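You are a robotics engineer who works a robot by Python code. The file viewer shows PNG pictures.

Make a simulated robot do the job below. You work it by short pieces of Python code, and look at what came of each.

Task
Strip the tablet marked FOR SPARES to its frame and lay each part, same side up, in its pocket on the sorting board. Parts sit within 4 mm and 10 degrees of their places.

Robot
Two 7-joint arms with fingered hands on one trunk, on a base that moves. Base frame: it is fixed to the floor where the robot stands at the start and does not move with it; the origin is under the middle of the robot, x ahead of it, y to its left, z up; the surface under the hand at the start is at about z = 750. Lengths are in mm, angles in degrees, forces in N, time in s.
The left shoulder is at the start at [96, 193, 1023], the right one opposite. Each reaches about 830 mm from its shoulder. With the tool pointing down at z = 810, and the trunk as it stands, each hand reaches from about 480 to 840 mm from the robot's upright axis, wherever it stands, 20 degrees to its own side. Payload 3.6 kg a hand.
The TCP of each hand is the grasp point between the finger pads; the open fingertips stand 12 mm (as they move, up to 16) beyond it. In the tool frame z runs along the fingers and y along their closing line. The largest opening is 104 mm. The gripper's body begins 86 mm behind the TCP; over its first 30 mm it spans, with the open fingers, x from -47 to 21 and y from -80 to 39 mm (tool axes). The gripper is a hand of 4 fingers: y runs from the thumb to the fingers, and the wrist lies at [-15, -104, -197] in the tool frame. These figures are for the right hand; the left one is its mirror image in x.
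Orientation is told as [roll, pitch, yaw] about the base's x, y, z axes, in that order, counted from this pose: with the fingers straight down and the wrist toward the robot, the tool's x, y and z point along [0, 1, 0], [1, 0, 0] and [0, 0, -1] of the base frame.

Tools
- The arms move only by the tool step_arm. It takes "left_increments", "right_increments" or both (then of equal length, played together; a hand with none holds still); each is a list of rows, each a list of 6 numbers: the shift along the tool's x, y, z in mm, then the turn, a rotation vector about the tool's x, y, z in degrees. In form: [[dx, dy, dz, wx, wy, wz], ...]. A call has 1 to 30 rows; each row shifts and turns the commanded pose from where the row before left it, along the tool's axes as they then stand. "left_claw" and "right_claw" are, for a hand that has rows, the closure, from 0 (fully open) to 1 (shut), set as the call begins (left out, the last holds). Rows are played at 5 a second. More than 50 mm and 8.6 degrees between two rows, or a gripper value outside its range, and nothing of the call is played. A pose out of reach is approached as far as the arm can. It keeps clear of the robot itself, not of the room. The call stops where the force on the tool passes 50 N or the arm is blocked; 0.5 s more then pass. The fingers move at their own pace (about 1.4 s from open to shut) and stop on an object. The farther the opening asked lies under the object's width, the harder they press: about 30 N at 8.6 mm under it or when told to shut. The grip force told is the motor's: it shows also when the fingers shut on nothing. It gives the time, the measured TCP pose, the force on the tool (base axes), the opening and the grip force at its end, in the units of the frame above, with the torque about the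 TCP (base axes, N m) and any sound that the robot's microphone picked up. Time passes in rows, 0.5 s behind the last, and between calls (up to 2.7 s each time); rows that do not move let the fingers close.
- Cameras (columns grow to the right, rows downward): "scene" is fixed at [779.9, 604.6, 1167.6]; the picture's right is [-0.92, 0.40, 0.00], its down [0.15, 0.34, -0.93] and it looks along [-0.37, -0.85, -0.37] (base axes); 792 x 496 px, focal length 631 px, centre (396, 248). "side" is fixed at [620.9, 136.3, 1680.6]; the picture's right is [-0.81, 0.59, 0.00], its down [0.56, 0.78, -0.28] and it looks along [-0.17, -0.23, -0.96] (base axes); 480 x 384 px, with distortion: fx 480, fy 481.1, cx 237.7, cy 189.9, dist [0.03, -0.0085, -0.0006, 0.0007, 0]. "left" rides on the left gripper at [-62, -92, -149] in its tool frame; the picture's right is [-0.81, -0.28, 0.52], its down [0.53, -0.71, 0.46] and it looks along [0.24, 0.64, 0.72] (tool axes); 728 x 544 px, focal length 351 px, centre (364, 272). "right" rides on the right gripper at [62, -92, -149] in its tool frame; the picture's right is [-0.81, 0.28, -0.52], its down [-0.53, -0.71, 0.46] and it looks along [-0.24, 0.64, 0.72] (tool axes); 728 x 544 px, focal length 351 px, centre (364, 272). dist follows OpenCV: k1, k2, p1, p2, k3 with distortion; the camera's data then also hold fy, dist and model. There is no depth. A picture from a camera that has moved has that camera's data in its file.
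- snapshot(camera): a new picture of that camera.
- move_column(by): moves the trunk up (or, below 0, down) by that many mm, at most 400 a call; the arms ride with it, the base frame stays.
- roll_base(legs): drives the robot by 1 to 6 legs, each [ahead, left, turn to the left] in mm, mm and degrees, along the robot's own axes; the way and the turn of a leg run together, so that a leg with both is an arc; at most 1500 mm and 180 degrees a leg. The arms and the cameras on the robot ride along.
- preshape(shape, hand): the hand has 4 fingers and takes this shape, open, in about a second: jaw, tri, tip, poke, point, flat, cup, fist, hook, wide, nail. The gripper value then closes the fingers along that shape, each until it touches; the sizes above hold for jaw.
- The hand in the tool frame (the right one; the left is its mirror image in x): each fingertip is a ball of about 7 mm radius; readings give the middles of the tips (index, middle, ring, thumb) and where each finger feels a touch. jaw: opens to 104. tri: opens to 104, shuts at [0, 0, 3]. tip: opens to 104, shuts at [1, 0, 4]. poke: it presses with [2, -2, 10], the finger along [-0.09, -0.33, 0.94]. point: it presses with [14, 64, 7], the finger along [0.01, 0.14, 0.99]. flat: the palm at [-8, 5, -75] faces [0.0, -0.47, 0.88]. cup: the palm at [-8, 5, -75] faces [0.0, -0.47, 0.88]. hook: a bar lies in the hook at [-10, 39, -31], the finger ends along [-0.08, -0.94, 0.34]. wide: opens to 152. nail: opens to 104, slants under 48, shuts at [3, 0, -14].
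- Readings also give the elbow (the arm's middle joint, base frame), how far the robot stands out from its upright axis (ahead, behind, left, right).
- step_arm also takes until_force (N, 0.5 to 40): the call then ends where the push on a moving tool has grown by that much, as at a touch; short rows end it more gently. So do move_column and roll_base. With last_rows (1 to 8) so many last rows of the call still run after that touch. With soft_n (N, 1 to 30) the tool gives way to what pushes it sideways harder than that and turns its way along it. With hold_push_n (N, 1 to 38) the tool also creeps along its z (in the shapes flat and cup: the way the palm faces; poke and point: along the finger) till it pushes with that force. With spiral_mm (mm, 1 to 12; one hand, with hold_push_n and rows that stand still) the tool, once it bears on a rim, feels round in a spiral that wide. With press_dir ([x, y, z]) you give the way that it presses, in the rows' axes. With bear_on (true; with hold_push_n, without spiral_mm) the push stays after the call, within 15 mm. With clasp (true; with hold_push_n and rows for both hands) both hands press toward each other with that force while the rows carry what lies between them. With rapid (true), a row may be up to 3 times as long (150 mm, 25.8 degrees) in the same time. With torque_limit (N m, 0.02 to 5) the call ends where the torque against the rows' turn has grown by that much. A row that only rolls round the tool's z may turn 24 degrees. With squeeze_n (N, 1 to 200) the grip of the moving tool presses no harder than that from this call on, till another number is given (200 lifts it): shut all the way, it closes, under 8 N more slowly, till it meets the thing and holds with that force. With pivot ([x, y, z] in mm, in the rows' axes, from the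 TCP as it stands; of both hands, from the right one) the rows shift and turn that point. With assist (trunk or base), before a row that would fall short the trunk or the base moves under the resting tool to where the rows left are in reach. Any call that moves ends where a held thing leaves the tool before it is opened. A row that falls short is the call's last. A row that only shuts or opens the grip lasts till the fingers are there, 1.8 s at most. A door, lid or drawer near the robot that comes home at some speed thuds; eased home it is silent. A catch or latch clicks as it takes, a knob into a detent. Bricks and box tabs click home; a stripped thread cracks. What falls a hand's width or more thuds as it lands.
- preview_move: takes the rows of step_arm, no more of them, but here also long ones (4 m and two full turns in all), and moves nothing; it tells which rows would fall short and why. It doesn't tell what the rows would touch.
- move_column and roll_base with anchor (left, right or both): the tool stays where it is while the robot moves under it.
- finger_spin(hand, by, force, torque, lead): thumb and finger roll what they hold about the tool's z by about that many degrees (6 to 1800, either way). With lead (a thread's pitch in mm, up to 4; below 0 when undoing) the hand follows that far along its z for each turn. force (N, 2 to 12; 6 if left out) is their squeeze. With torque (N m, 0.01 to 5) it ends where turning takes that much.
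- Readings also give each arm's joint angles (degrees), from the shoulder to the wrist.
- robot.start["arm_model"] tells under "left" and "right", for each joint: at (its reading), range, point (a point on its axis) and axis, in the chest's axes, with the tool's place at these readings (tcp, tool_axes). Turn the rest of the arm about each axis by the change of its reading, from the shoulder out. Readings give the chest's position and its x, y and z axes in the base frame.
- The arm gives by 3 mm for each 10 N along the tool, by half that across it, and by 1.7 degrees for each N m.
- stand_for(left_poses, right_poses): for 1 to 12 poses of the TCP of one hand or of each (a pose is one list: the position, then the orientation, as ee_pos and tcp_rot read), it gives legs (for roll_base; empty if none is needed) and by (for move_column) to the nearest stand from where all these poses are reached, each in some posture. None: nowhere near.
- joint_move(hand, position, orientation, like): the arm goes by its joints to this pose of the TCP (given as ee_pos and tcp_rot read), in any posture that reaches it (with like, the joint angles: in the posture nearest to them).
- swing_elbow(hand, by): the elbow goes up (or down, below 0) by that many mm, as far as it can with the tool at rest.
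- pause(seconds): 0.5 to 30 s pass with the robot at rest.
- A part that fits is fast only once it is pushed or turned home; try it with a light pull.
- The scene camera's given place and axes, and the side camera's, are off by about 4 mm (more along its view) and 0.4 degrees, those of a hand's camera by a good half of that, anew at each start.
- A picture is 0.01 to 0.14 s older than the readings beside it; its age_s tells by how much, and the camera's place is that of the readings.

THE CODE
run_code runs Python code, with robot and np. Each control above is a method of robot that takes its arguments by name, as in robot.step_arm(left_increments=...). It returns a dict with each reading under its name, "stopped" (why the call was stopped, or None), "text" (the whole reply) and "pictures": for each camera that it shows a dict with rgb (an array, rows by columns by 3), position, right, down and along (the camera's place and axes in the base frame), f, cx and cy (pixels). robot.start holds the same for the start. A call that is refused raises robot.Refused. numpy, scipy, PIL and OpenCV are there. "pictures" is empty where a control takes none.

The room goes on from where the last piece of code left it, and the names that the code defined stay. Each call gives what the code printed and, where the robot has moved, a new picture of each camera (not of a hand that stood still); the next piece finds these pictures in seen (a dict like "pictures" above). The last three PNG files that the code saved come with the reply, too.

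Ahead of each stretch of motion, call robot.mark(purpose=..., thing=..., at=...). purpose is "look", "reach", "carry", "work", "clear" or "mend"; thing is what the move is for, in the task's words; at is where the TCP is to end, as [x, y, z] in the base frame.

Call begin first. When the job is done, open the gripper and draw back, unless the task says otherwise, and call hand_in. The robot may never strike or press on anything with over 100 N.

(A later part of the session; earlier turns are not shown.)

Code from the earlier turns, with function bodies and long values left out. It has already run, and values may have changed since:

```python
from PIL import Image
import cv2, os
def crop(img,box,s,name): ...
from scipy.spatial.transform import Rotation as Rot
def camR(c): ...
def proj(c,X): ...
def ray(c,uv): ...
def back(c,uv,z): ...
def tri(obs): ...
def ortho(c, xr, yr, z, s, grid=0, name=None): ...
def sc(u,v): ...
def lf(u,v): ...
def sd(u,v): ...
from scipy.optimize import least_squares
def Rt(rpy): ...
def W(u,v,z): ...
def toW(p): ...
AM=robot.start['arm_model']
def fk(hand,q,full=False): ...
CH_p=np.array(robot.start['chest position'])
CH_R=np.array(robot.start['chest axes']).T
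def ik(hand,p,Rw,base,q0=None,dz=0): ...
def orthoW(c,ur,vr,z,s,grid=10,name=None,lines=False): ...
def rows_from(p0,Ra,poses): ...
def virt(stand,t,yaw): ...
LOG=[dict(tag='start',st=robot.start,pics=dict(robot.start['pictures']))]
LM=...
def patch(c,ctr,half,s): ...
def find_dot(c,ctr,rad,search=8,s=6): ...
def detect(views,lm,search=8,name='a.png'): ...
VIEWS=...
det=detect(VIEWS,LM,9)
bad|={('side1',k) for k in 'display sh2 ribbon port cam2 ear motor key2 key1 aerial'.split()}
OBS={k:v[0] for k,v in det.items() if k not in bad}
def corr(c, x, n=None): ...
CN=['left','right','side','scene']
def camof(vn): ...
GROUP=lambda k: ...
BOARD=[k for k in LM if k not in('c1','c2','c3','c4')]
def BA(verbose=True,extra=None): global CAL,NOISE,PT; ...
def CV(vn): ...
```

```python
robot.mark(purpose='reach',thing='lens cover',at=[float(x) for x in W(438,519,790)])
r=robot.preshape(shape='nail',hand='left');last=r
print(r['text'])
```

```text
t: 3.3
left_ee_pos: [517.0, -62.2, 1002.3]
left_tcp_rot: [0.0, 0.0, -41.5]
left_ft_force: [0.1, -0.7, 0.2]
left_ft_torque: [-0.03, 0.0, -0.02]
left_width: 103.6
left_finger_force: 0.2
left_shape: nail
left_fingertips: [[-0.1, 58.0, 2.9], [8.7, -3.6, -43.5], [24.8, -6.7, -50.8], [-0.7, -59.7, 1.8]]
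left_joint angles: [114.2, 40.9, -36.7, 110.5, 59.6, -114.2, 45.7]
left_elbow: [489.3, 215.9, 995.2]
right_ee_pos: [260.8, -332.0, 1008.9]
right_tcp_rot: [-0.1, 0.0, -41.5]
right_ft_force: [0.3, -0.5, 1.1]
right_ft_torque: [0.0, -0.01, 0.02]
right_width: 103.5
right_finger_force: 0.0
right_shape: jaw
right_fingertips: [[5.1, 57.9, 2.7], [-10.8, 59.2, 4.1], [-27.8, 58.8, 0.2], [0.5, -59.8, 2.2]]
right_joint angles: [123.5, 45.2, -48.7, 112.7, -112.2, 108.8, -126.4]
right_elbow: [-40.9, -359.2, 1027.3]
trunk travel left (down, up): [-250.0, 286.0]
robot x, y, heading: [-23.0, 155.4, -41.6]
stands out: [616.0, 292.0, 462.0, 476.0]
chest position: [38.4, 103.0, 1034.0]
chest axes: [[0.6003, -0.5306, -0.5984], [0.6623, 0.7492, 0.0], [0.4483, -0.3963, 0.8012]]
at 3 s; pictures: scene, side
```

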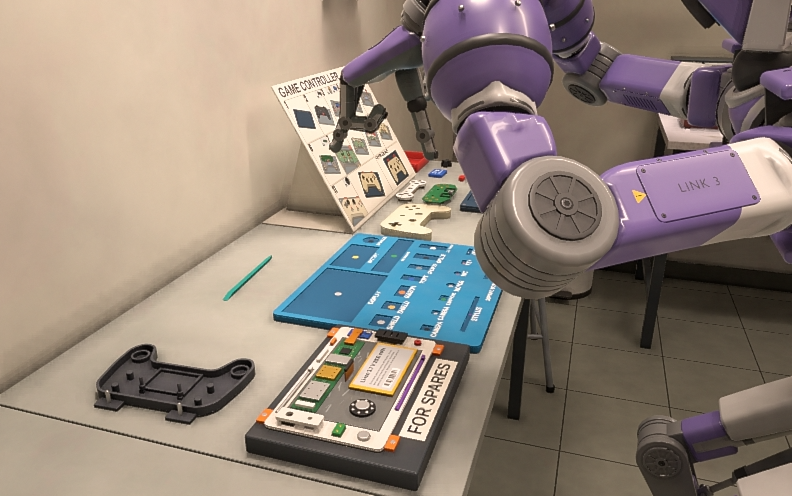

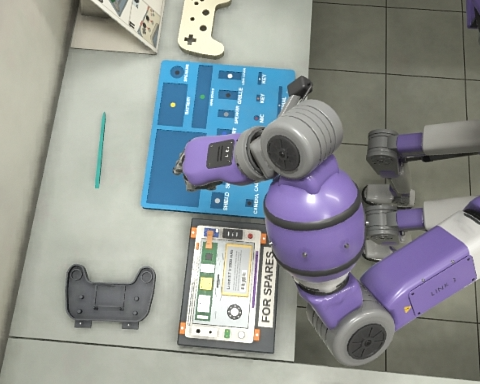

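```python
from scipy.spatial.transform import Slerp
from scipy.interpolate import PchipInterpolator
def RW(yaw,roll=0,pitch=0): return Rt([roll,pitch,-41+yaw])
CMD={h:[np.array(last[h+'_ee_pos'],float),Rt(last[h+'_tcp_rot'])] for h in('left','right')}
def blend(pts,rad=25,n=600):
    # polyline with rounded corners
    pts=[np.array(p,float) for p in pts];out=[pts[0]]
    for a,b,c in zip(pts,pts[1:],pts[2:]):
        la,lc=np.linalg.norm(b-a),np.linalg.norm(c-b)
        if la<1e-6 or lc<1e-6: continue
        p=b+(a-b)/la*min(rad,la*.5);q=b+(c-b)/lc*min(rad,lc*.5)
        for t in np.linspace(0,1,15): out.append((1-t)**2*p+2*t*(1-t)*b+t*t*q)
    out.append(pts[-1]);return np.array(out)
def path(hand,pts,Rend=None,step=38,n=None,rad=25,rot=(0,1)):
    p0,Ra=CMD[hand];Rend=Ra if Rend is None else Rend
    poly=blend([p0]+list(pts),rad);s=np.r_[0,np.cumsum(np.linalg.norm(np.diff(poly,axis=0),axis=1))]
    ang=np.degrees(Rot.from_matrix(Ra.T@Rend).magnitude());sl=Slerp([0,1],Rot.from_matrix([Ra,Rend]))
    m=n or 1
    while True:
        t=np.arange(m+1)/m
        a=min(.5,2.5/m);vel=np.minimum(1,np.minimum((t[1:]-.5/m)/a,(1-t[1:]+.5/m)/a));e=np.r_[0,np.cumsum(vel)]/vel.sum()
        er=np.clip((e-rot[0])/(rot[1]-rot[0]),0,1)
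        if n or (np.diff(e).max()*s[-1]<=step and np.diff(er).max()*ang<=8.2): break
        m+=1
    return [(np.array([np.interp(x*s[-1],s,poly[:,k]) for k in range(3)]),sl(y).as_matrix()) for x,y in zip(e[1:],er[1:])]
def brief(r,h='left'):
    Rr=Rt(r[h+'_tcp_rot']);f=toW(r[h+'_ft_force'])
    print('t',r['t'],'tcpW',toW(r[h+'_ee_pos']).round(1),'cmdW',toW(CMD[h][0]).round(1),'rot',r[h+'_tcp_rot'],'F',f.round(1),'w',r[h+'_width'],'grip',r[h+'_finger_force'],'tips',r[h+'_fingertips'][0],r[h+'_fingertips'][3],'stop',r['stopped'])
    known=('t:','left_ee','left_tcp','left_ft','left_width','left_finger','left_shape','left_joint','left_elbow','right_','trunk','robot x','stands','chest')
    for l in r['text'].split('\n'):
        if not l.startswith(known): print('   >',l)
def play(L=None,Rr=None,claw=None,show=True,**kw):
    global last
    a={}
    if L: a['left_increments']=rows_from(*CMD['left'],L)
    if Rr: a['right_increments']=rows_from(*CMD['right'],Rr)
    if claw is not None: a['left_claw']=float(claw)
    r=robot.step_arm(**a,**kw);last=r
    if L: CMD['left']=[L[-1][0].copy(),L[-1][1].copy()]
    if Rr: CMD['right']=[Rr[-1][0].copy(),Rr[-1][1].copy()]
    if show: brief(r)
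    return r
def nominal_cam(hand,p,Rw):
    c=VIEWS[hand+'1'];s=LOG[1]['st'];Rr=Rt(s[hand+'_tcp_rot']);M=camR(c)@Rr
    off=np.array([-62 if hand=='left' else 62,-92,-149.]);d=dict(c);d['position']=p+Rw@off;d['right'],d['down'],d['along']=M@Rw.T;return d
Lp=path('left',[W(438,519,870)],RW(-90));print(len(Lp))
for pk,yw in [((400,-160,1015),25),((400,-160,1015),35)]:
    Rp=path('right',[W(*pk)],RW(yw),n=len(Lp))
    print(robot.preview_move(left_increments=rows_from(*CMD['left'],Lp),right_increments=rows_from(*CMD['right'],Rp))['text'])
    c=nominal_cam('right',W(*pk),RW(yw));print({k:proj(c,W(*PT[k])).round().tolist() for k in ('aerial','key1','spk','display','cam1','c1','c2','c3')})
```

```text
14
every row is in reach
left fingertips at the last pose, as now bent (base frame): [[633.0, 61.0, 867.0], [680.0, 102.0, 913.0], [694.0, 93.0, 921.0], [709.0, 149.0, 868.0]]
right fingertips at the last pose, as now bent (base frame): [[255.0, -393.0, 1011.0], [251.0, -409.0, 1010.0], [246.0, -426.0, 1014.0], [141.0, -366.0, 1012.0]]
{'aerial': [40.0, 289.0], 'key1': [127.0, 313.0], 'spk': [264.0, 248.0], 'display': [153.0, 132.0], 'cam1': [-24.0, 109.0], 'c1': [-212.0, -88.0], 'c2': [-28.0, -58.0], 'c3': [-115.0, 43.0]}
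every row is in reach
left fingertips at the last pose, as now bent (base frame): [[633.0, 61.0, 867.0], [680.0, 102.0, 913.0], [694.0, 93.0, 921.0], [709.0, 149.0, 868.0]]
right fingertips at the last pose, as now bent (base frame): [[255.0, -383.0, 1011.0], [255.0, -400.0, 1010.0], [253.0, -417.0, 1014.0], [139.0, -377.0, 1012.0]]
{'aerial': [81.0, 265.0], 'key1': [153.0, 299.0], 'spk': [290.0, 257.0], 'display': [207.0, 140.0], 'cam1': [61.0, 104.0], 'c1': [-47.0, -61.0], 'c2': [87.0, -29.0], 'c3': [0.0, 44.0]}
at 3 s; pictures: scene, side
```

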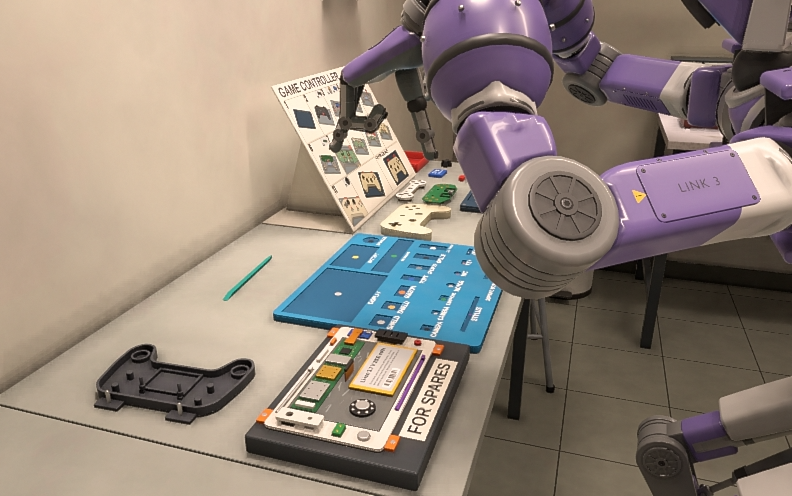

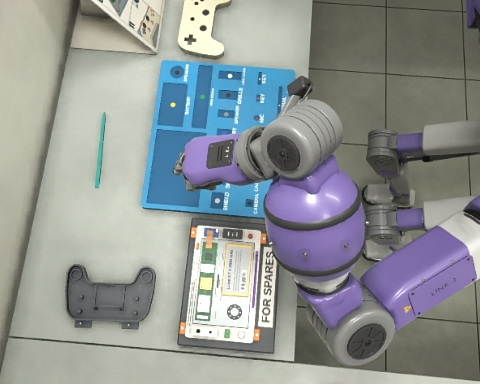

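```python
robot.mark(purpose='reach',thing='lens cover',at=[float(x) for x in W(438,519,870)])
r=play(Lp,Rp,claw=0.75)
print(r['text']);print(r['pictures'].keys())
```

```text
t 6.6 tcpW [437.6 519.  870.3] cmdW [438. 519. 870.] rot [-0.1, -0.4, -131.0] F [ 0.8  0.9 -0.2] w 26.1 grip 0.0 tips [-1.2, 20.1, -13.4] [-1.9, -21.4, -14.6] stop None
   > left joints allow a turn about the tool's z of: [10.0, -250.0]
   > right joints allow a turn about the tool's z of: [110.0, 0.0]
t: 6.6
left_ee_pos: [670.7, 104.6, 870.3]
left_tcp_rot: [-0.1, -0.4, -131.0]
left_ft_force: [1.2, 0.1, -0.2]
left_ft_torque: [0.05, 0.0, 0.01]
left_width: 26.1
left_finger_force: 0.0
left_shape: nail
left_fingertips: [[-1.2, 20.1, -13.4], [9.0, -3.5, -46.6], [24.7, -7.3, -54.6], [-1.9, -21.4, -14.6]]
left_joint angles: [113.6, 50.7, -41.9, 43.0, 94.9, -114.3, -91.8]
left_elbow: [487.7, 267.2, 995.0]
right_ee_pos: [198.2, -382.0, 1013.6]
right_tcp_rot: [0.8, -0.2, -7.6]
right_ft_force: [0.0, 0.4, -0.5]
right_ft_torque: [-0.03, 0.0, 0.0]
right_width: 103.6
right_finger_force: 0.0
right_shape: jaw
right_fingertips: [[5.1, 57.9, 2.7], [-10.8, 59.2, 4.1], [-27.8, 58.8, 0.2], [0.5, -59.8, 2.2]]
right_joint angles: [114.8, 58.7, -35.8, 103.6, -90.9, 97.1, -172.4]
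right_elbow: [-113.6, -363.1, 1008.1]
left joints allow a turn about the tool's z of: [10.0, -250.0]
right joints allow a turn about the tool's z of: [110.0, 0.0]
trunk travel left (down, up): [-250.0, 286.0]
robot x, y, heading: [-23.0, 155.4, -41.6]
stands out: [607.0, 292.0, 595.0, 527.0]
chest position: [37.3, 102.6, 1033.3]
chest axes: [[0.5998, -0.5302, -0.5993], [0.6623, 0.7492, 0.0], [0.449, -0.3969, 0.8005]]
dict_keys([])
at 7 s; pictures: scene, right, left, side
```

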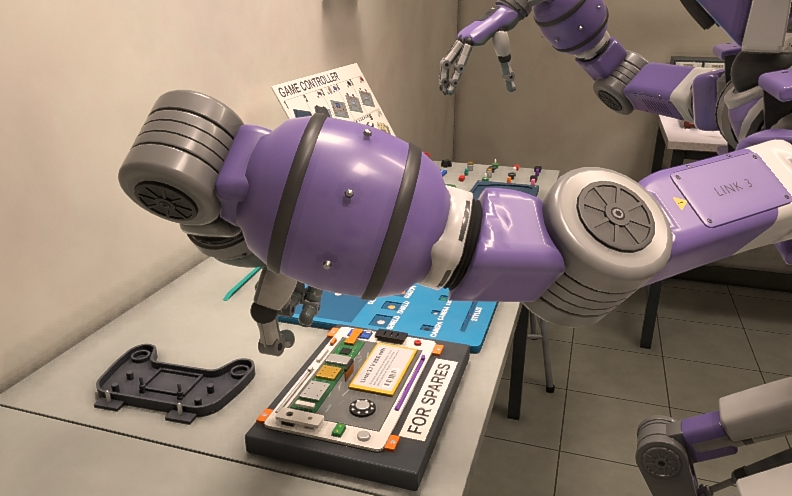

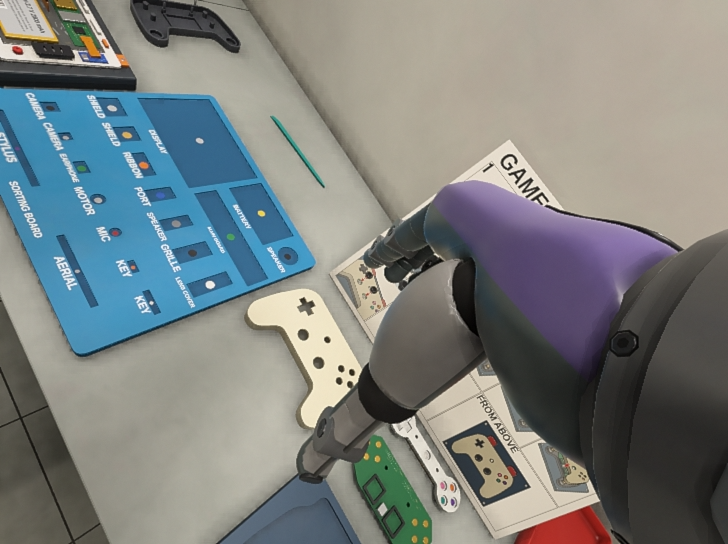

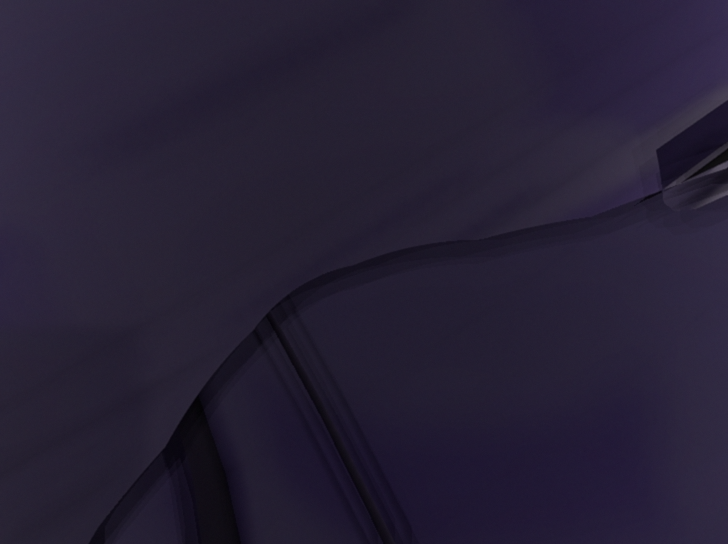

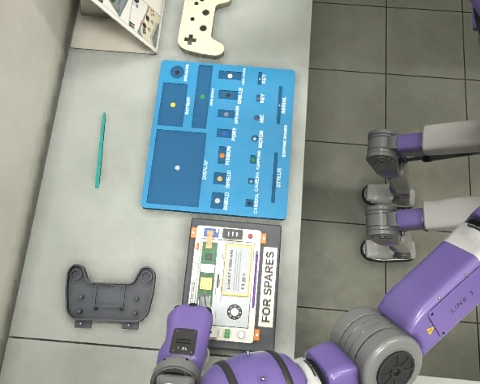

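```python
LOG.append(dict(tag='hover1',st=last,pics=dict(seen)))
BASE=(-23,155.3,-41.6)
def armgeo(hand,q,base=BASE,dz=0):
    bx,by,bh=base;Rb=Rot.from_euler('z',bh,degrees=True).as_matrix()
    cp=Rb@(CH_p+[0,0,dz])+[bx,by,0];cR=Rb@CH_R
    p,Rr,pts=fk(hand,q,True);w=lambda a:cR@a+cp
    cam=w(p+Rr@np.array([-62 if hand=='left' else 62,-92,-149]));el=w(pts[3]);wr=w(pts[5])
    d=(el-wr)/np.linalg.norm(el-wr);a=(cam-wr)@d
    return dict(el=el,wr=wr,cam=cam,along=a,clear=np.linalg.norm(cam-wr-a*d),tcp=w(p))
g=armgeo('left',last['left_joint angles']);print({k:(toW(v).round() if np.ndim(v) else round(v)) for k,v in g.items()})
def ik2(hand,p,Rw,ez,base=BASE,dz=0,q0=None):
    bx,by,bh=base;Rb=Rot.from_euler('z',bh,degrees=True).as_matrix()
    cp=Rb@(CH_p+[0,0,dz])+[bx,by,0];cR=Rb@CH_R
    pc=cR.T@(p-cp);Rc=cR.T@Rw;rg=np.array(AM[hand]['range'])
    q0=np.clip(last[hand+'_joint angles'] if q0 is None else q0,rg[:,0]+3,rg[:,1]-3)
    def f(q):
        a,b,pts=fk(hand,q,True)
        return np.r_[a-pc,200*Rot.from_matrix(Rc.T@b).as_rotvec(),.03*((cR@pts[3]+cp)[2]-ez)]
    r=least_squares(f,q0,bounds=(rg[:,0]+2,rg[:,1]-2),max_nfev=60)
    return r.x,np.linalg.norm(r.fun[:6])
for t in [(438,519,870),(438,519,800),(438,519,770),(370,519,770),(403,338,780),(440,-8,760),(376,270,760)]:
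    for ez in (1000,1080,1150):
        q,e=ik2('left',W(*t),RW(-90),ez);g=armgeo('left',q)
        print(t,ez,q.round(),round(e),'el',toW(g['el']).round(),'clear',round(g['clear']),'along',round(g['along']))
```

```text
{'el': array([192., 520., 995.]), 'wr': array([ 453.,  622., 1068.]), 'cam': array([ 376.,  610., 1020.]), 'along': 86, 'clear': 32, 'tcp': array([438., 516., 872.])}
(438, 519, 870) 1000 [ 115.   52.  -47.   43.   98. -112.  -92.] 0 el [ 190.  523. 1000.] clear 33 along 85
(438, 519, 870) 1080 [ 148.   52. -129.   43.  150.  -95. -105.] 0 el [ 181.  525. 1080.] clear 54 along 74
(438, 519, 870) 1150 [ 153.   49. -145.   43.  162.  -93. -109.] 0 el [ 185.  517. 1096.] clear 58 along 71
(438, 519, 800) 1000 [ 119.   56.  -78.   44.  120.  -97. -100.] 0 el [ 178.  534. 1000.] clear 50 along 77
(438, 519, 800) 1080 [ 144.   50. -142.   44.  162.  -86. -113.] 0 el [ 191.  520. 1063.] clear 66 along 63
(438, 519, 800) 1150 [ 144.   50. -142.   44.  162.  -86. -113.] 0 el [ 191.  520. 1063.] clear 66 along 63
(438, 519, 770) 1000 [ 121.   55.  -91.   42.  128.  -92. -104.] 0 el [ 180.  532. 1000.] clear 58 along 71
(438, 519, 770) 1080 [ 139.   50. -140.   42.  162.  -85. -115.] 0 el [ 195.  519. 1046.] clear 69 along 60
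(438, 519, 770) 1150 [ 139.   50. -140.   42.  162.  -84. -115.] 0 el [ 195.  519. 1046.] clear 69 along 60
(370, 519, 770) 1000 [115.  72. -84.  69. 126. -86. -96.] 0 el [ 101.  581. 1000.] clear 57 along 72
(370, 519, 770) 1080 [ 154.   66. -145.   69.  150.  -75. -108.] 0 el [ 119.  570. 1068.] clear 72 along 56
(370, 519, 770) 1150 [ 154.   66. -145.   69.  150.  -75. -108.] 0 el [ 119.  570. 1068.] clear 72 along 56
(403, 338, 780) 1000 [119.  62. -87.  90. 121. -70. -69.] 0 el [ 152.  553. 1000.] clear 67 along 62
(403, 338, 780) 1080 [ 150.   56. -133.   90.  144.  -56.  -83.] 0 el [ 165.  538. 1080.] clear 79 along 46
(403, 338, 780) 1150 [ 157.   51. -145.   90.  155.  -53.  -90.] 0 el [ 172.  525. 1106.] clear 82 along 40
(440, -8, 760) 1000 [123.  12. -97.  72. 112. -51. -39.] 0 el [ 288.  329. 1000.] clear 88 along 27
(440, -8, 760) 1080 [ 141.    5. -127.   72.  153.  -36.  -59.] 0 el [ 286.  297. 1080.] clear 90 along 16
(440, -8, 760) 1150 [ 143.    3. -132.   72.  162.  -34.  -65.] 0 el [ 283.  287. 1092.] clear 90 along 15
(376, 270, 760) 1000 [120.  60. -93. 101. 116. -59. -58.] 0 el [ 162.  546. 1000.] clear 79 along 46
(376, 270, 760) 1080 [ 148.   53. -132.  101.  139.  -44.  -72.] 0 el [ 178.  528. 1080.] clear 87 along 30
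(376, 270, 760) 1150 [ 154.   49. -142.  101.  148.  -41.  -79.] 0 el [ 184.  515. 1103.] clear 88 along 25
at 7 s; pictures: none, as the robot has not moved
```

```python
robot.mark(purpose='reach',thing='lens cover',at=[float(x) for x in W(438,519,805)])
r=robot.swing_elbow(hand='left',by=80);last=r;brief(r);print(r['left_joint angles'],toW(r['left_elbow']))
r=play(path('left',[W(438,519,805)],RW(-90)));print(r['left_joint angles'],toW(r['left_elbow']))
```

```text
t 9.0 tcpW [437.4 519.1 870.5] cmdW [438. 519. 870.] rot [0.0, 0.0, -131.0] F [-0.5 -0.2  0.2] w 26.1 grip 0.2 tips [-1.2, 20.1, -13.4] [-1.9, -21.4, -14.6] stop None
[138.3, 55.7, -103.9, 43.9, 134.2, -98.5, -98.7] [ 175.42878498  534.1016583  1056.7       ]
t 9.8 tcpW [439.2 519.3 803.9] cmdW [438. 519. 805.] rot [0.0, 0.0, -131.0] F [-1.1  0.4 -0.7] w 26.1 grip 0.1 tips [-1.2, 20.1, -13.4] [-1.9, -21.4, -14.6] stop None
   > left joints allow a turn about the tool's z of: [20.0, -260.0]
[129.2, 55.9, -101.6, 43.9, 134.1, -92.6, -103.1] [ 178.38498349  534.81642427 1025.5       ]
at 10 s; pictures: scene, left, side
```

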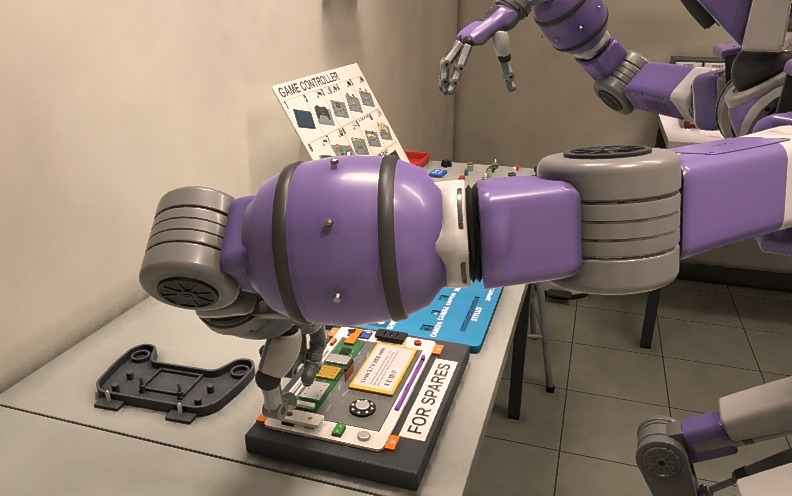

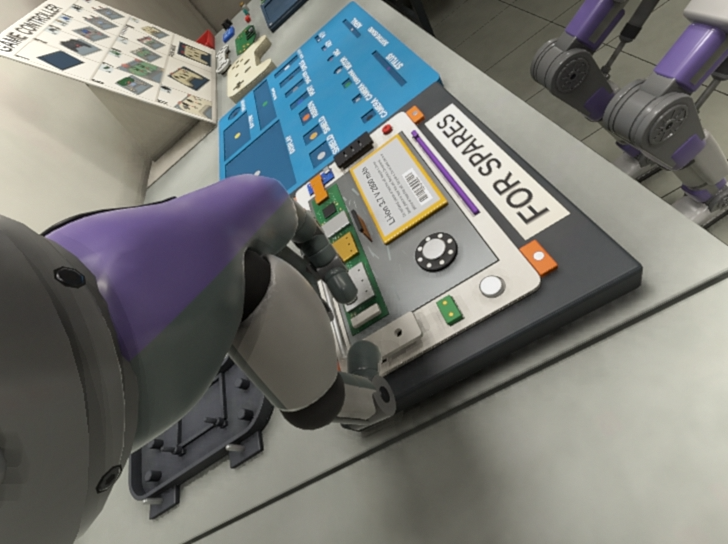

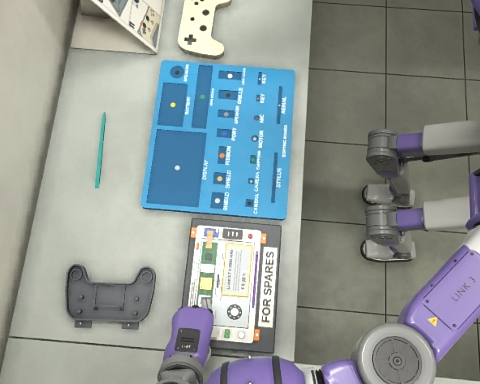

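```python
LOG.append(dict(tag='hover2',st=last,pics=dict(seen)))
VIEWS['left2']=seen['left'];VIEWS['right2']=LOG[2]['pics']['right'];VIEWS['side2']=seen['side']
det=detect({k:CV(k) for k in('left2','right2','side2')},LM,4)
crop(seen['left']['rgb'],(290,230,470,440),5,'b.png')
crop(seen['scene']['rgb'],(240,320,380,450),8,'c.png')
```

```text
code11:27: RuntimeWarning: invalid value encountered in scalar divide
  g=np.arange(w.shape[0])-int(1.5*s);ii=i+(w.sum(1)@g)/w.sum();jj=j+(w.sum(0)@g)/w.sum()
Traceback (most recent call last):
  File "code19", line 4, in <module>
    det=detect({k:CV(k) for k in('left2','right2','side2')},LM,4)
  File "code11", line 35, in detect
    r=find_dot(c,ctr,rad,search)
  File "code11", line 29, in find_dot
    vis=cv2.resize(im.astype(np.uint8),(90,90));cv2.drawMarker(vis,(int(jj*90/n),int(ii*90/n)),(255,0,255),0,7,1)
                                                                    ~~~^^^^^^^^^
ValueError: cannot convert float NaN to integer
at 10 s; pictures: none, as the robot has not moved
```

```python
_fd=find_dot
def find_dot(c,ctr,rad,search=8,s=6):
    try:
        with np.errstate(all='ignore'): return _fd(c,ctr,rad,search,s)
    except ValueError: return None
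det=detect({k:CV(k) for k in('left2','right2','side2')},LM,4)
crop(seen['left']['rgb'],(290,230,470,440),5,'b.png')
crop(seen['scene']['rgb'],(240,320,380,450),8,'c.png')
```

```text
at 10 s; pictures: a.png, b.png, c.png
```

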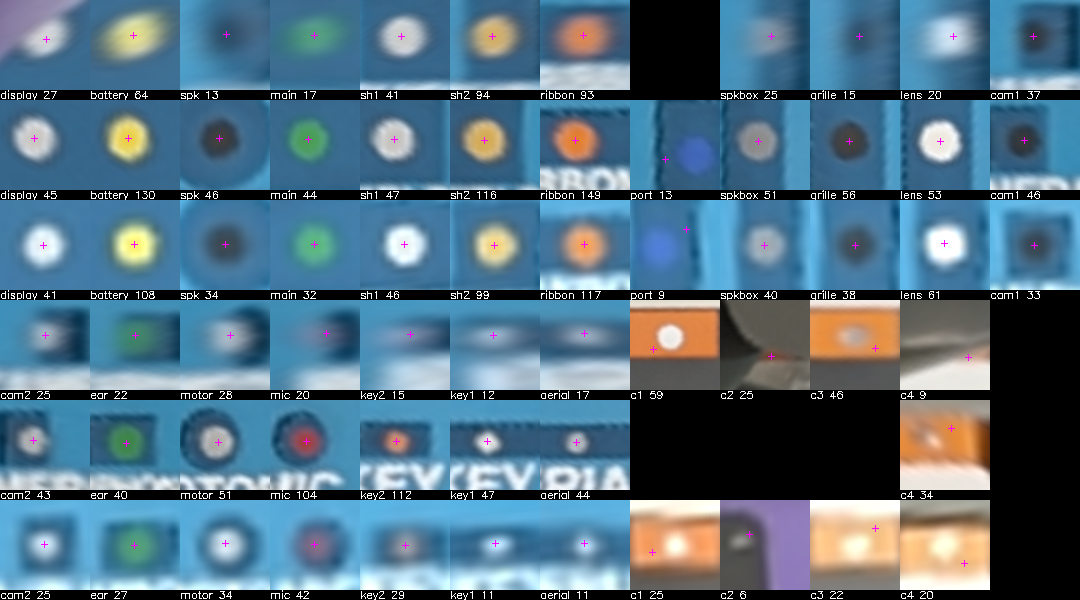

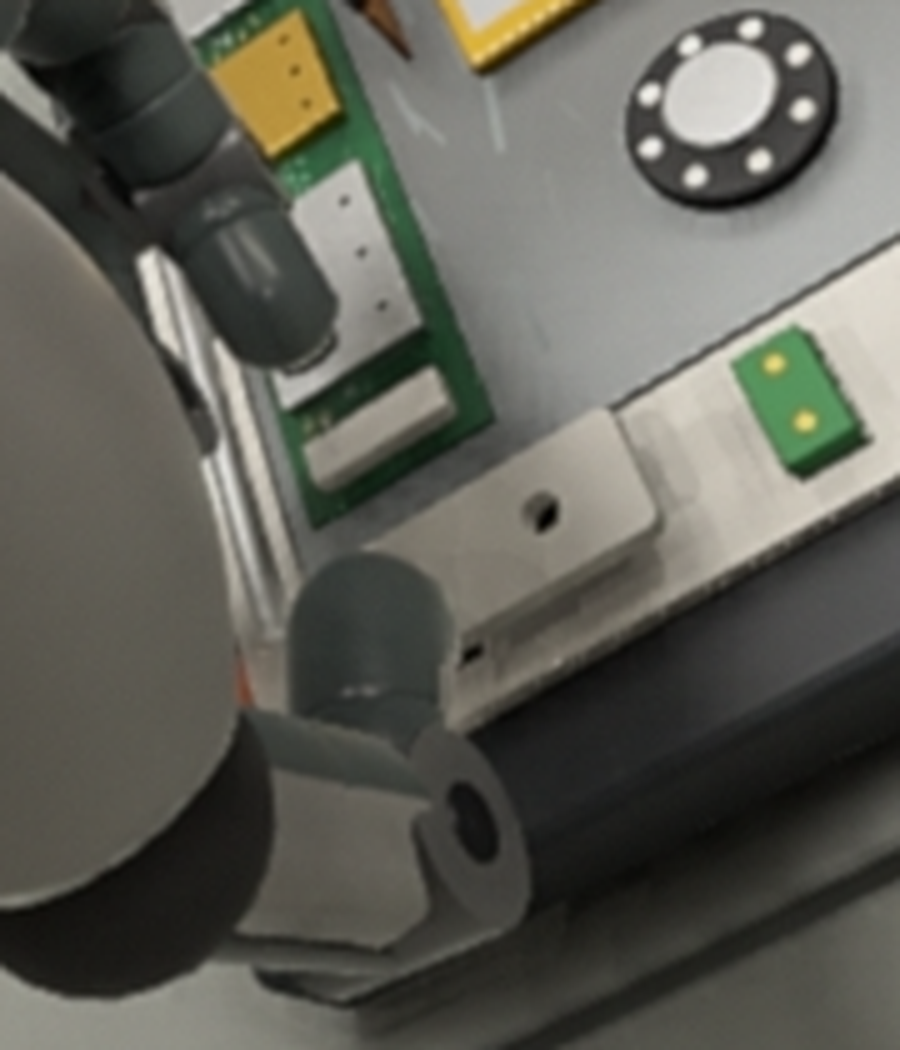

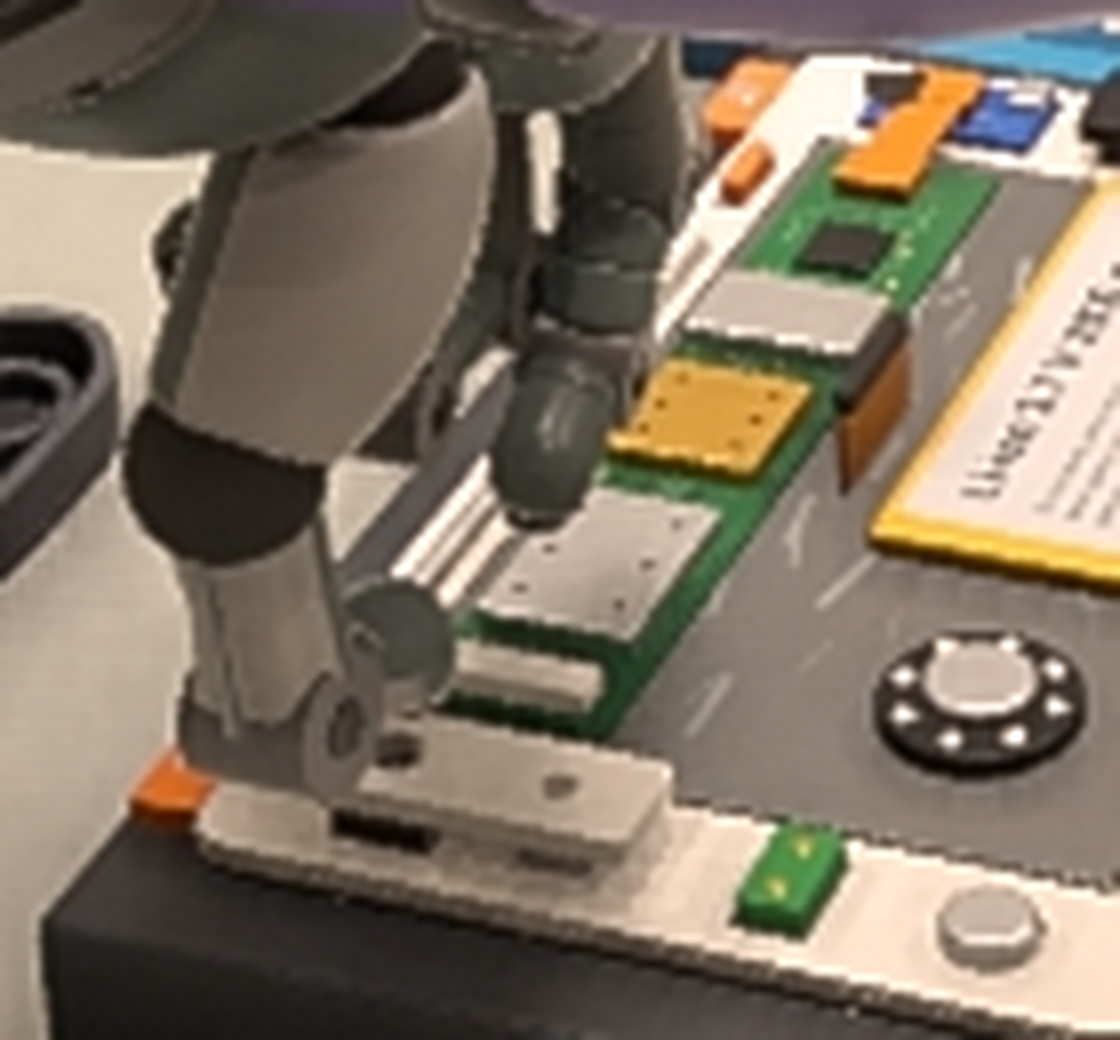

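```python
def find_dot(c,ctr,rad,search=8,s=6,mode=None):
    half=search+rad+3
    uv=proj(c,W(*ctr));Hh,Ww=c['rgb'].shape[:2]
    if (W(*ctr)-c['position'])@c['along']<0 or not(5<uv[0]<Ww-5 and 5<uv[1]<Hh-5): return None
    im=patch(c,ctr,half,s).astype(np.float32);n=im.shape[0]
    k=int((rad+2.2)*s);yy,xx=np.mgrid[-k:k+1,-k:k+1];rr=np.hypot(xx,yy)/s
    inn=(rr<rad*.85).astype(np.float32);out=((rr>rad+.3)&(rr<rad+(1.6 if rad>1.9 else 1.1))).astype(np.float32)
    inn/=inn.sum();out/=out.sum()
    mode=mode or ('rb' if ctr[2]<765 else 'b')
    f={'rb':im[...,0]-im[...,2],'b':im[...,2]-0.3*im[...,0],'w':im.mean(2),'k':-im.mean(2),'r':im[...,0],'bg':im[...,2]-im[...,1]}[mode]
    sc_=cv2.filter2D(f,-1,inn-out)
    m=int((rad+3)*s);sub=sc_[m:n-m,m:n-m];i,j=np.unravel_index(sub.argmax(),sub.shape);i+=m;j+=m
    best=sub.max()
    if best<=1: return None
    w=np.clip(sc_[i-int(1.5*s):i+int(1.5*s)+1,j-int(1.5*s):j+int(1.5*s)+1]-.7*best,0,None)
    g=np.arange(w.shape[0])-int(1.5*s);ii=i+(w.sum(1)@g)/w.sum();jj=j+(w.sum(0)@g)/w.sum()
    p=(ctr[0]+half-(ii+.5)/s,ctr[1]+half-(jj+.5)/s,ctr[2])
    vis=cv2.resize(im.astype(np.uint8),(90,90));cv2.drawMarker(vis,(int(jj*90/n),int(ii*90/n)),(255,0,255),0,7,1)
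    return proj(c,W(*p)),p,best,vis
MODE={'port':'bg'}
def detect(views,lm,search=8,name='a.png'):
    out={};tiles=[]
    for vn,c in views.items():
        for k,(ctr,rad) in lm.items():
            r=find_dot(c,ctr,rad,search,mode=MODE.get(k))
            if r is None: continue
            out[vn,k]=r[:3];t=np.zeros((112,90,3),np.uint8);t[:90]=r[3]
            cv2.putText(t,f'{k} {int(r[2])}',(0,99),0,.35,(255,255,255),1);cv2.putText(t,vn,(0,109),0,.35,(255,255,0),1);tiles.append(t)
    while len(tiles)%14: tiles.append(np.zeros((112,90,3),np.uint8))
    if name and tiles: Image.fromarray(np.vstack([np.hstack(tiles[i:i+14]) for i in range(0,len(tiles),14)])).save(name)
    return out
LM['port']=((440.2,125.6,758.5),5)
for i in range(8):
    a=np.radians(45*i);LM[f'r{i}']=((386.9+10.5*np.cos(a),479+10.5*np.sin(a),781),1.6);MODE[f'r{i}']='w'
GROUP=lambda k:'c' if k in('c1','c2','c3','c4') else ('b' if k in BOARD else ('r' if k[0]=='r' and len(k)==2 else k))
sub={k:LM[k] for k in LM if k[0] in 'rc' and len(k)==2 or k=='port'}
det=detect({k:CV(k) for k in('left0','left1','left2','right0','right1','right2','side2')},sub,3)
det2=detect({k:CV(k) for k in('left2','right2','side2')},{k:LM[k] for k in BOARD},3,None)
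```

```text
at 10 s; pictures: a.png
```

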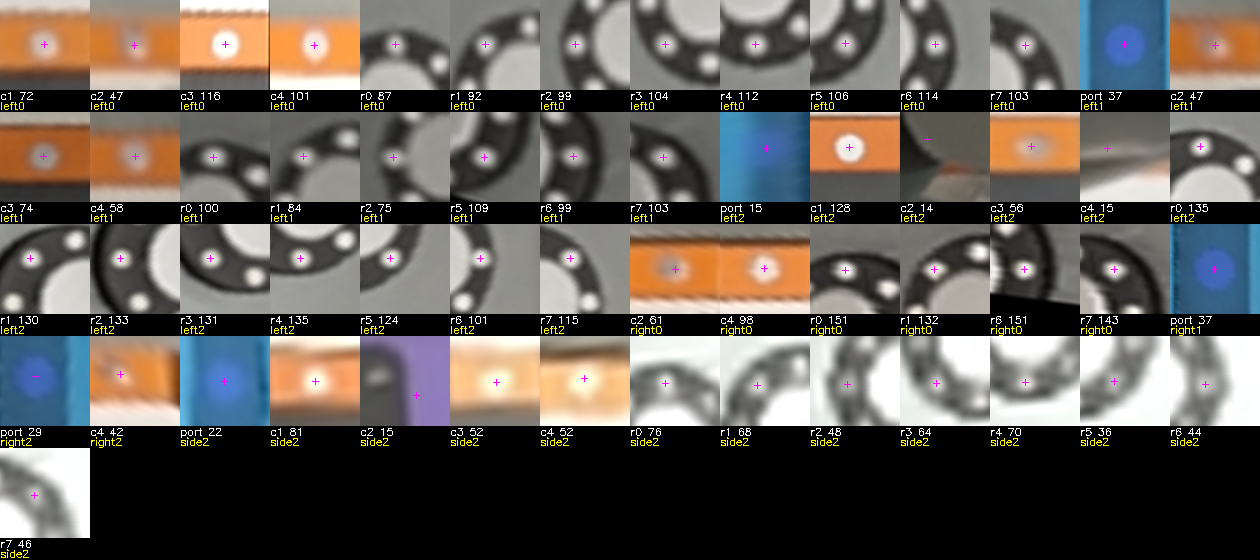

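```python
bad={('left2','c2'),('left2','c4'),('side2','c2'),('left2','port'),('left1','r2'),('right2','c4')}|{('side2',f'r{i}') for i in range(8)}
bad|={('left2',k) for k in 'display spk ear mic key1 key2 aerial cam2 motor spkbox grille'.split()}
for d in (det,det2): OBS.update({k:v[0] for k,v in d.items() if k not in bad})
BA();
cl=CV('left2');cs=corr(seen['scene'],CAL['scene'])
def lz(u,v): return (290+u/5,230+v/5)
def sz(u,v): return (240+u/8,320+v/8)
def tool_from_cam(c):
    # tool pose that goes with a (corrected) left camera pose
    c0=VIEWS['left1'];M0=MC;Rw=camR(c).T@(Rot.from_rotvec(np.radians(CAL['left'][3:])).as_matrix()@M0)
    off=CAMOFF+M0.T@CAL['left'][:3]
    return c['position']-Rw@off,Rw
MC=np.mean([camR(e['pics']['left'])@Rt(e['st']['left_tcp_rot']) for e in LOG],0);u_,s_,v_=np.linalg.svd(MC);MC=u_@v_
offs=np.array([Rt(e['st']['left_tcp_rot']).T@(e['pics']['left']['position']-np.array(e['st']['left_ee_pos'])) for e in LOG]);print(offs.round(1))
CAMOFF=offs.mean(0)
tp,tR=tool_from_cam(cl);print('tool',toW(tp).round(1))
for n,a,b in [('knuckle',lz(470,822),sz(343,728)),('thumb',lz(368,628),sz(397,640)),('inail',lz(312,362),sz(540,525)),('index',lz(275,305),sz(545,465)),('hole',lz(540,511),sz(557,785))]:
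    X,e=tri([(cl,a),(cs,b)]);print(n,toW(X).round(1),(tR.T@(X-tp)).round(1),e)
for i in (0,3): print(proj(cl,tp+tR@np.array(last['left_fingertips'][i])))
print(lz(368,628),lz(275,305))
```

```text
left0 12 rms 0.07 worst c1 0.19 [ 0.18  0.26 -0.15 -0.01  0.01  0.  ]
left1 20 rms 0.08 worst c3 0.26 [-0.53  0.25  0.25  0.01 -0.02 -0.03]
right0 12 rms 0.04 worst c2 0.13 [-0.16 -0.95  0.27  0.02  0.    0.03]
right1 12 rms 0.04 worst spkbox 0.07 [ 1.28  0.39  0.43 -0.01  0.05 -0.  ]
side0 19 rms 0.08 worst sh2 0.19 []
side1 13 rms 0.06 worst c2 0.18 []
scene1 17 rms 0.14 worst lens 0.36 []
left2 17 rms 0.09 worst lens 0.38 [-0.26 -0.01 -0.12  0.    0.01  0.02]
right2 19 rms 0.07 worst motor 0.2 [-0.28 -0.16 -0.74  0.01 -0.04 -0.02]
side2 22 rms 0.07 worst c4 0.2 []
left [ 2.13  1.53 -3.28  0.13 -0.05 -0.  ] [0.89 0.83 1.17 0.06 0.06 0.07]
right [ 1.49  0.31  0.05  0.21  0.06 -0.17] [1.09 1.04 1.26 0.08 0.09 0.07]
side [ 0.29  2.03 -0.91  0.05  0.01 -0.04] [1.95 1.86 1.76 0.11 0.12 0.08]
scene [-3.74  1.24 -7.85  0.53  0.26 -0.01] [1.26 1.68 1.57 0.07 0.09 0.1 ]
aerial [331.1  51.7 758.2] [0.6 0.6 1.6]
battery [554.7  69.7 758.2] [0.7 0.6 1.6]
c1 [343.7 516.3 775.3] [0.4 0.4 1.6]
c2 [479.6 516.2 775.3] [0.5 0.5 1.6]
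c3 [343.8 340.3 775.3] [0.4 0.4 1.6]
c4 [479.8 340.4 775.3] [0.4 0.4 1.6]
cam1 [376.9 269.5 758.2] [0.4 0.4 1.6]
cam2 [377.  223.5 758.2] [0.5 0.5 1.6]
display [528.7 207.5 758.2] [0.5 0.5 1.6]
ear [376.9 177.6 758.2] [0.5 0.5 1.6]
grille [440.9  37.7 758.2] [0.6 0.6 1.6]
key1 [377.1  -6.2 758.2] [0.7 0.7 1.6]
key2 [377.   39.7 758.2] [0.6 0.6 1.6]
lens [440.8  -8.3 758.2] [0.7 0.7 1.6]
main [494.8  45.7 758.2] [0.7 0.6 1.6]
mic [376.9  85.6 758.2] [0.6 0.6 1.6]
motor [377.  131.5 758.2] [0.5 0.5 1.6]
port [440.9 125.6 758.2] [0.6 0.5 1.6]
r0 [398.3 480.4 781. ] [0.4 0.4 1.6]
r1 [395.3 487.9 781. ] [0.4 0.4 1.6]
r2 [387.9 490.9 781. ] [0.4 0.4 1.6]
r3 [380.5 487.9 781. ] [0.4 0.4 1.6]
r4 [377.5 480.5 781. ] [0.4 0.4 1.6]
r5 [380.5 473.1 781. ] [0.4 0.4 1.6]
r6 [387.9 470.  781. ] [0.4 0.4 1.6]
r7 [395.3 473.1 781. ] [0.4 0.4 1.6]
ribbon [440.9 173.6 758.2] [0.5 0.5 1.6]
sh1 [440.8 269.5 758.2] [0.5 0.5 1.6]
sh2 [440.9 223.5 758.2] [0.5 0.5 1.6]
spk [554.6  -6.2 758.2] [0.7 0.7 1.6]
spkbox [440.9  81.6 758.2] [0.6 0.6 1.6]
[[ -63.1  -93.2 -149.9]
 [ -61.2  -91.2 -147.7]
 [ -59.5  -92.4 -149.4]
 [ -60.1  -92.8 -148.7]]
tool [440.  519.6 803.6]
knuckle [432.1 562.  823. ] [ -7.8 -42.4 -19.4] [array([-0.1,  0.1]), array([0.1, 0. ])]
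thumb [437.6 539.1 818. ] [ -2.4 -19.5 -14.4] [array([ 0.3, -0.3]), array([-0.2, -0. ])]
inail [437.4 502.8 810.1] [-2.6 16.8 -6.5] [array([ 0.9, -1. ]), array([-0.7,  0. ])]
index [437.6 498.4 816. ] [ -2.4  21.2 -12.4] [array([-0.,  0.]), array([ 0., -0.])]
hole [428.3 518.6 784.8] [-11.7   1.   18.7] [array([-0.1,  0.2]), array([ 0.1, -0. ])]
[342.73093381 292.91674901]
[363.88293203 359.32794731]
(363.6, 355.6) (345.0, 291.0)
at 10 s; pictures: none, as the robot has not moved
```

```python
CAMOFF=np.array([-61.7,-92.1,-149.])
ROI=dict(motor=((370.5,519),8,8),ear=((396.5,519),6,8),lens=((428,519),6,6),spktop=((388,480.5),8,8),battery=((388,410),15,30),sh1=((445,470),9,13),sh2=((445,435),9,10),conn=((445,496),11,4),block=((445,407),13,8),chip=((445,386),9,9),pcb=((445,452),10,5),
 ribbon=((446,353),7,17),mic=((369,338),5,5),grille=((403,338),12,6),key2=((468,367),3.5,8),key1=((468,399),3.5,15),aercap=((468,432),3.5,6),stycap=((354,371),4,6),sty=((354,460),4,12),disp=((420,470),5,25),tab=((422,430),3,13),port=((434,337),4,7),label=((332,430),8,40),window=((362,505),5,6))
def sweep(k,vns,zs=np.arange(768,792,.25)):
    (u,v),hu,hv=ROI[k];cs_=[CV(n) for n in vns];sc=[]
    for z in zs:
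        ims=[orthoW(c,(u-hu,u+hu),(v-hv,v+hv),z,3,0).astype(np.float32) for c in cs_]
        ims=[cv2.GaussianBlur(i,(0,0),1.5) for i in ims];ims=[(i-i.mean((0,1))).ravel() for i in ims];ims=[i/(np.linalg.norm(i)+1e-6) for i in ims]
        sc.append(np.mean([ims[a]@ims[b] for a in range(len(ims)) for b in range(a)]))
    return zs[np.argmax(sc)],round(float(np.max(sc)),2)
for k in ROI: print(k,sweep(k,['left0','left2']),sweep(k,['left0','scene1']),sweep(k,['right0','scene1']),sweep(k,['left1','scene1']))
orthoW(CV('left2'),(335,485),(315,540),780,5.8,10,'a.png',True);
```

```text
motor (np.float64(789.5), 0.3) (np.float64(776.75), 0.74) (np.float64(768.0), 0.0) (np.float64(768.0), 0.0)
ear (np.float64(775.5), 0.79) (np.float64(776.0), 0.87) (np.float64(775.75), 0.81) (np.float64(776.0), 0.84)
lens (np.float64(784.5), 0.89) (np.float64(785.0), 0.99) (np.float64(785.0), 0.99) (np.float64(785.0), 0.99)
spktop (np.float64(782.5), 0.83) (np.float64(782.25), 0.69) (np.float64(782.5), 0.36) (np.float64(782.5), 0.52)
battery (np.float64(781.5), 0.94) (np.float64(781.5), 0.71) (np.float64(781.5), 0.43) (np.float64(781.5), 0.9)
sh1 (np.float64(791.0), 0.34) (np.float64(782.75), 0.79) (np.float64(782.5), 0.85) (np.float64(782.75), 0.84)
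sh2 (np.float64(782.0), 0.38) (np.float64(782.5), 0.6) (np.float64(782.25), 0.61) (np.float64(786.0), 0.5)
conn (np.float64(781.5), 0.97) (np.float64(781.5), 0.98) (np.float64(781.5), 0.97) (np.float64(781.75), 0.98)
block (np.float64(780.5), 0.64) (np.float64(781.0), 0.87) (np.float64(781.5), 0.64) (np.float64(785.75), 0.07)
chip (np.float64(779.5), 0.75) (np.float64(780.0), 0.71) (np.float64(779.5), 0.65) (np.float64(773.25), 0.48)
pcb (np.float64(782.0), 0.68) (np.float64(782.25), 0.82) (np.float64(782.25), 0.8) (np.float64(782.25), 0.84)
ribbon (np.float64(781.25), 0.84) (np.float64(781.0), 0.79) (np.float64(780.0), 0.53) (np.float64(780.75), 0.67)
mic (np.float64(776.5), 0.77) (np.float64(776.25), 0.82) (np.float64(768.0), 0.64) (np.float64(776.25), 0.77)
grille (np.float64(781.75), 0.63) (np.float64(780.0), 0.19) (np.float64(771.0), 0.39) (np.float64(771.75), 0.49)
key2 (np.float64(788.5), 0.54) (np.float64(775.5), 0.85) (np.float64(776.0), 0.75) (np.float64(778.75), 0.5)
key1 (np.float64(783.5), 0.35) (np.float64(783.25), 0.92) (np.float64(780.25), 0.6) (np.float64(772.0), 0.15)
aercap (np.float64(784.25), 0.6) (np.float64(784.0), 0.85) (np.float64(791.75), 0.58) (np.float64(773.5), 0.33)
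stycap (np.float64(776.75), 0.81) (np.float64(776.0), 0.84) (np.float64(768.0), 0.0) (np.float64(776.0), 0.88)
sty (np.float64(776.0), 0.94) (np.float64(775.75), 0.95) (np.float64(768.0), 0.0) (np.float64(768.0), 0.0)
disp (np.float64(776.75), -0.13) (np.float64(791.75), 0.27) (np.float64(776.75), 0.51) (np.float64(777.0), 0.68)
tab (np.float64(777.5), 0.92) (np.float64(777.0), 0.9) (np.float64(778.0), 0.73) (np.float64(777.25), 0.84)
port (np.float64(789.25), 0.57) (np.float64(781.0), 0.53) (np.float64(779.75), 0.82) (np.float64(779.75), 0.86)
label (np.float64(771.5), 0.99) (np.float64(771.25), 0.96) (np.float64(768.0), 0.0) (np.float64(768.0), 0.0)
window (np.float64(776.0), 0.86) (np.float64(776.0), 0.99) (np.float64(768.0), 0.0) (np.float64(768.0), 0.0)
at 10 s; pictures: a.png
```

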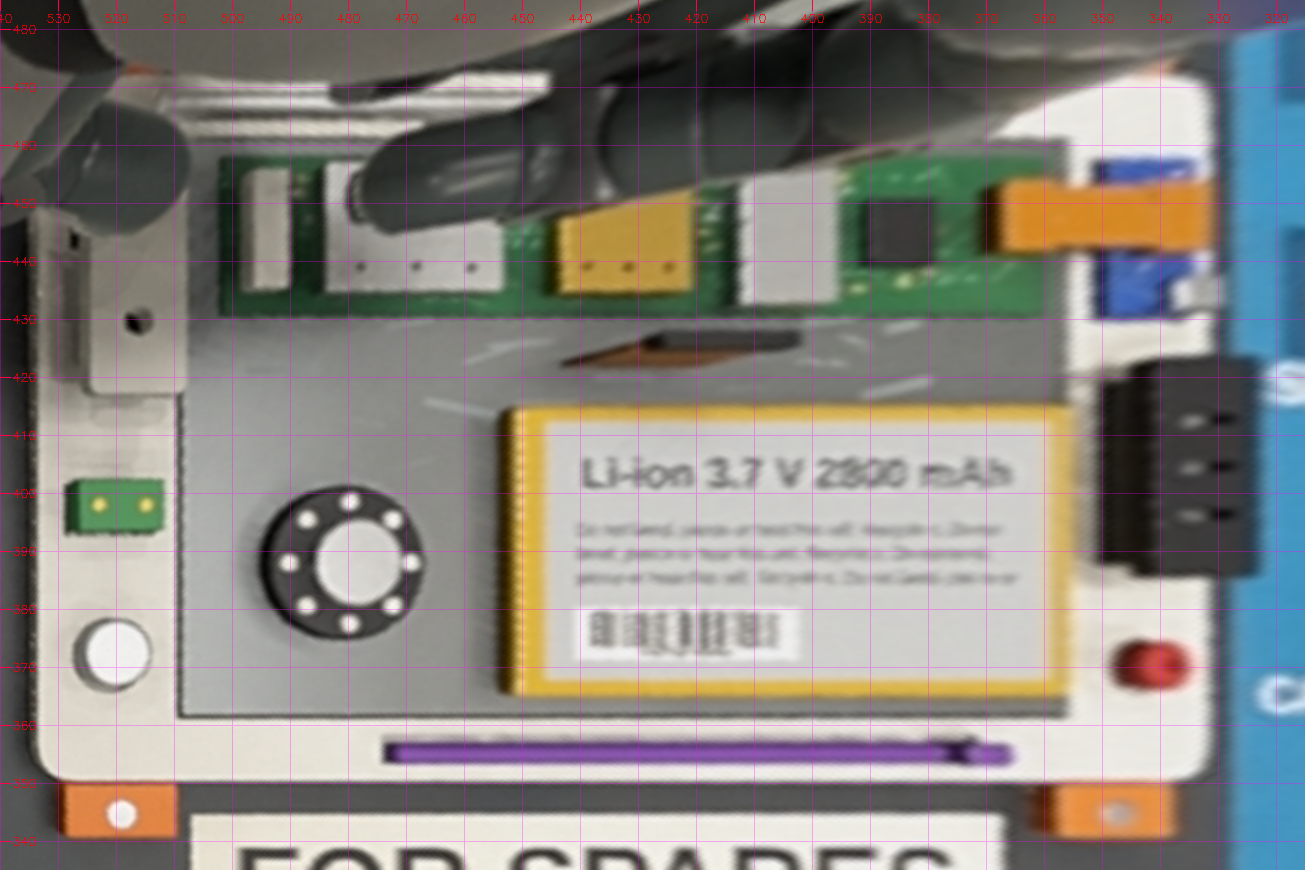

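```python
for n,a,b in [('iring',lz(230,215),sz(570,378)),('ijoint',lz(190,190),sz(595,345))]:
    X,e=tri([(cl,a),(cs,b)]);print(n,(tR.T@(X-tp)).round(1),e)
def zoom(c,ctr,hu,hv,s=10,rects=(),g=5,lab=''):
    u,v,z=ctr;u0,u1,v0,v1=u-hu,u+hu,v-hv,v+hv
    im=orthoW(c,(u0,u1),(v0,v1),z,s,0);H_,W_=im.shape[:2]
    for x in range(int(np.ceil(u0/g))*g,int(u1)+1,g):
        r=int((u1-x)*s);cv2.line(im,(0,r),(8,r),(255,0,0),1);cv2.putText(im,str(x),(9,r+4),0,.35,(255,0,0),1)
    for y in range(int(np.ceil(v0/g))*g,int(v1)+1,g):
        r=int((v1-y)*s);cv2.line(im,(r,0),(r,8),(255,0,0),1);cv2.putText(im,str(y),(r-10,18),0,.35,(255,0,0),1)
    for rc in rects:
        f=lambda a,b:(int(round(((v1-b)*s-.5)*16)),int(round(((u1-a)*s-.5)*16)))
        if len(rc)==4: cv2.rectangle(im,f(rc[0]+rc[2]/2,rc[1]+rc[3]/2),f(rc[0]-rc[2]/2,rc[1]-rc[3]/2),(255,0,255),1,cv2.LINE_AA,4)
        else: cv2.circle(im,f(rc[0],rc[1]),int(rc[2]/2*s*16),(255,0,255),1,cv2.LINE_AA,4)
    cv2.putText(im,lab,(30,H_-6),0,.45,(255,255,0),1);return im
def hs(ims,name):
    H_=max(i.shape[0] for i in ims);o=np.hstack([np.pad(i,((0,H_-i.shape[0]),(0,4),(0,0))) for i in ims])
    if name: Image.fromarray(o).save(name)
    return o
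def vs(ims,name):
    W_=max(i.shape[1] for i in ims);o=np.vstack([np.pad(i,((0,4),(0,W_-i.shape[1]),(0,0))) for i in ims])
    if name: Image.fromarray(o).save(name)
    return o
hs([zoom(CV(n),(439,519,785),30,15,10,[(439.3,518.8,45,15)],lab=n) for n in('left0','left1','right0','left2')],'a.png')
hs([zoom(CV(n),(441,-8,760.2),30,15,10,[(440.9,-8.3,47,17.5)],lab=n) for n in('right1','right2','side2')],'b.png');
```

```text
iring [ -4.6  26.1 -22.6] [array([-0.5,  0.9]), array([ 0.5, -0.1])]
ijoint [ -1.7  35.4 -20.8] [array([ 1.3, -2. ]), array([-1.3,  0.2])]
at 10 s; pictures: a.png, b.png
```

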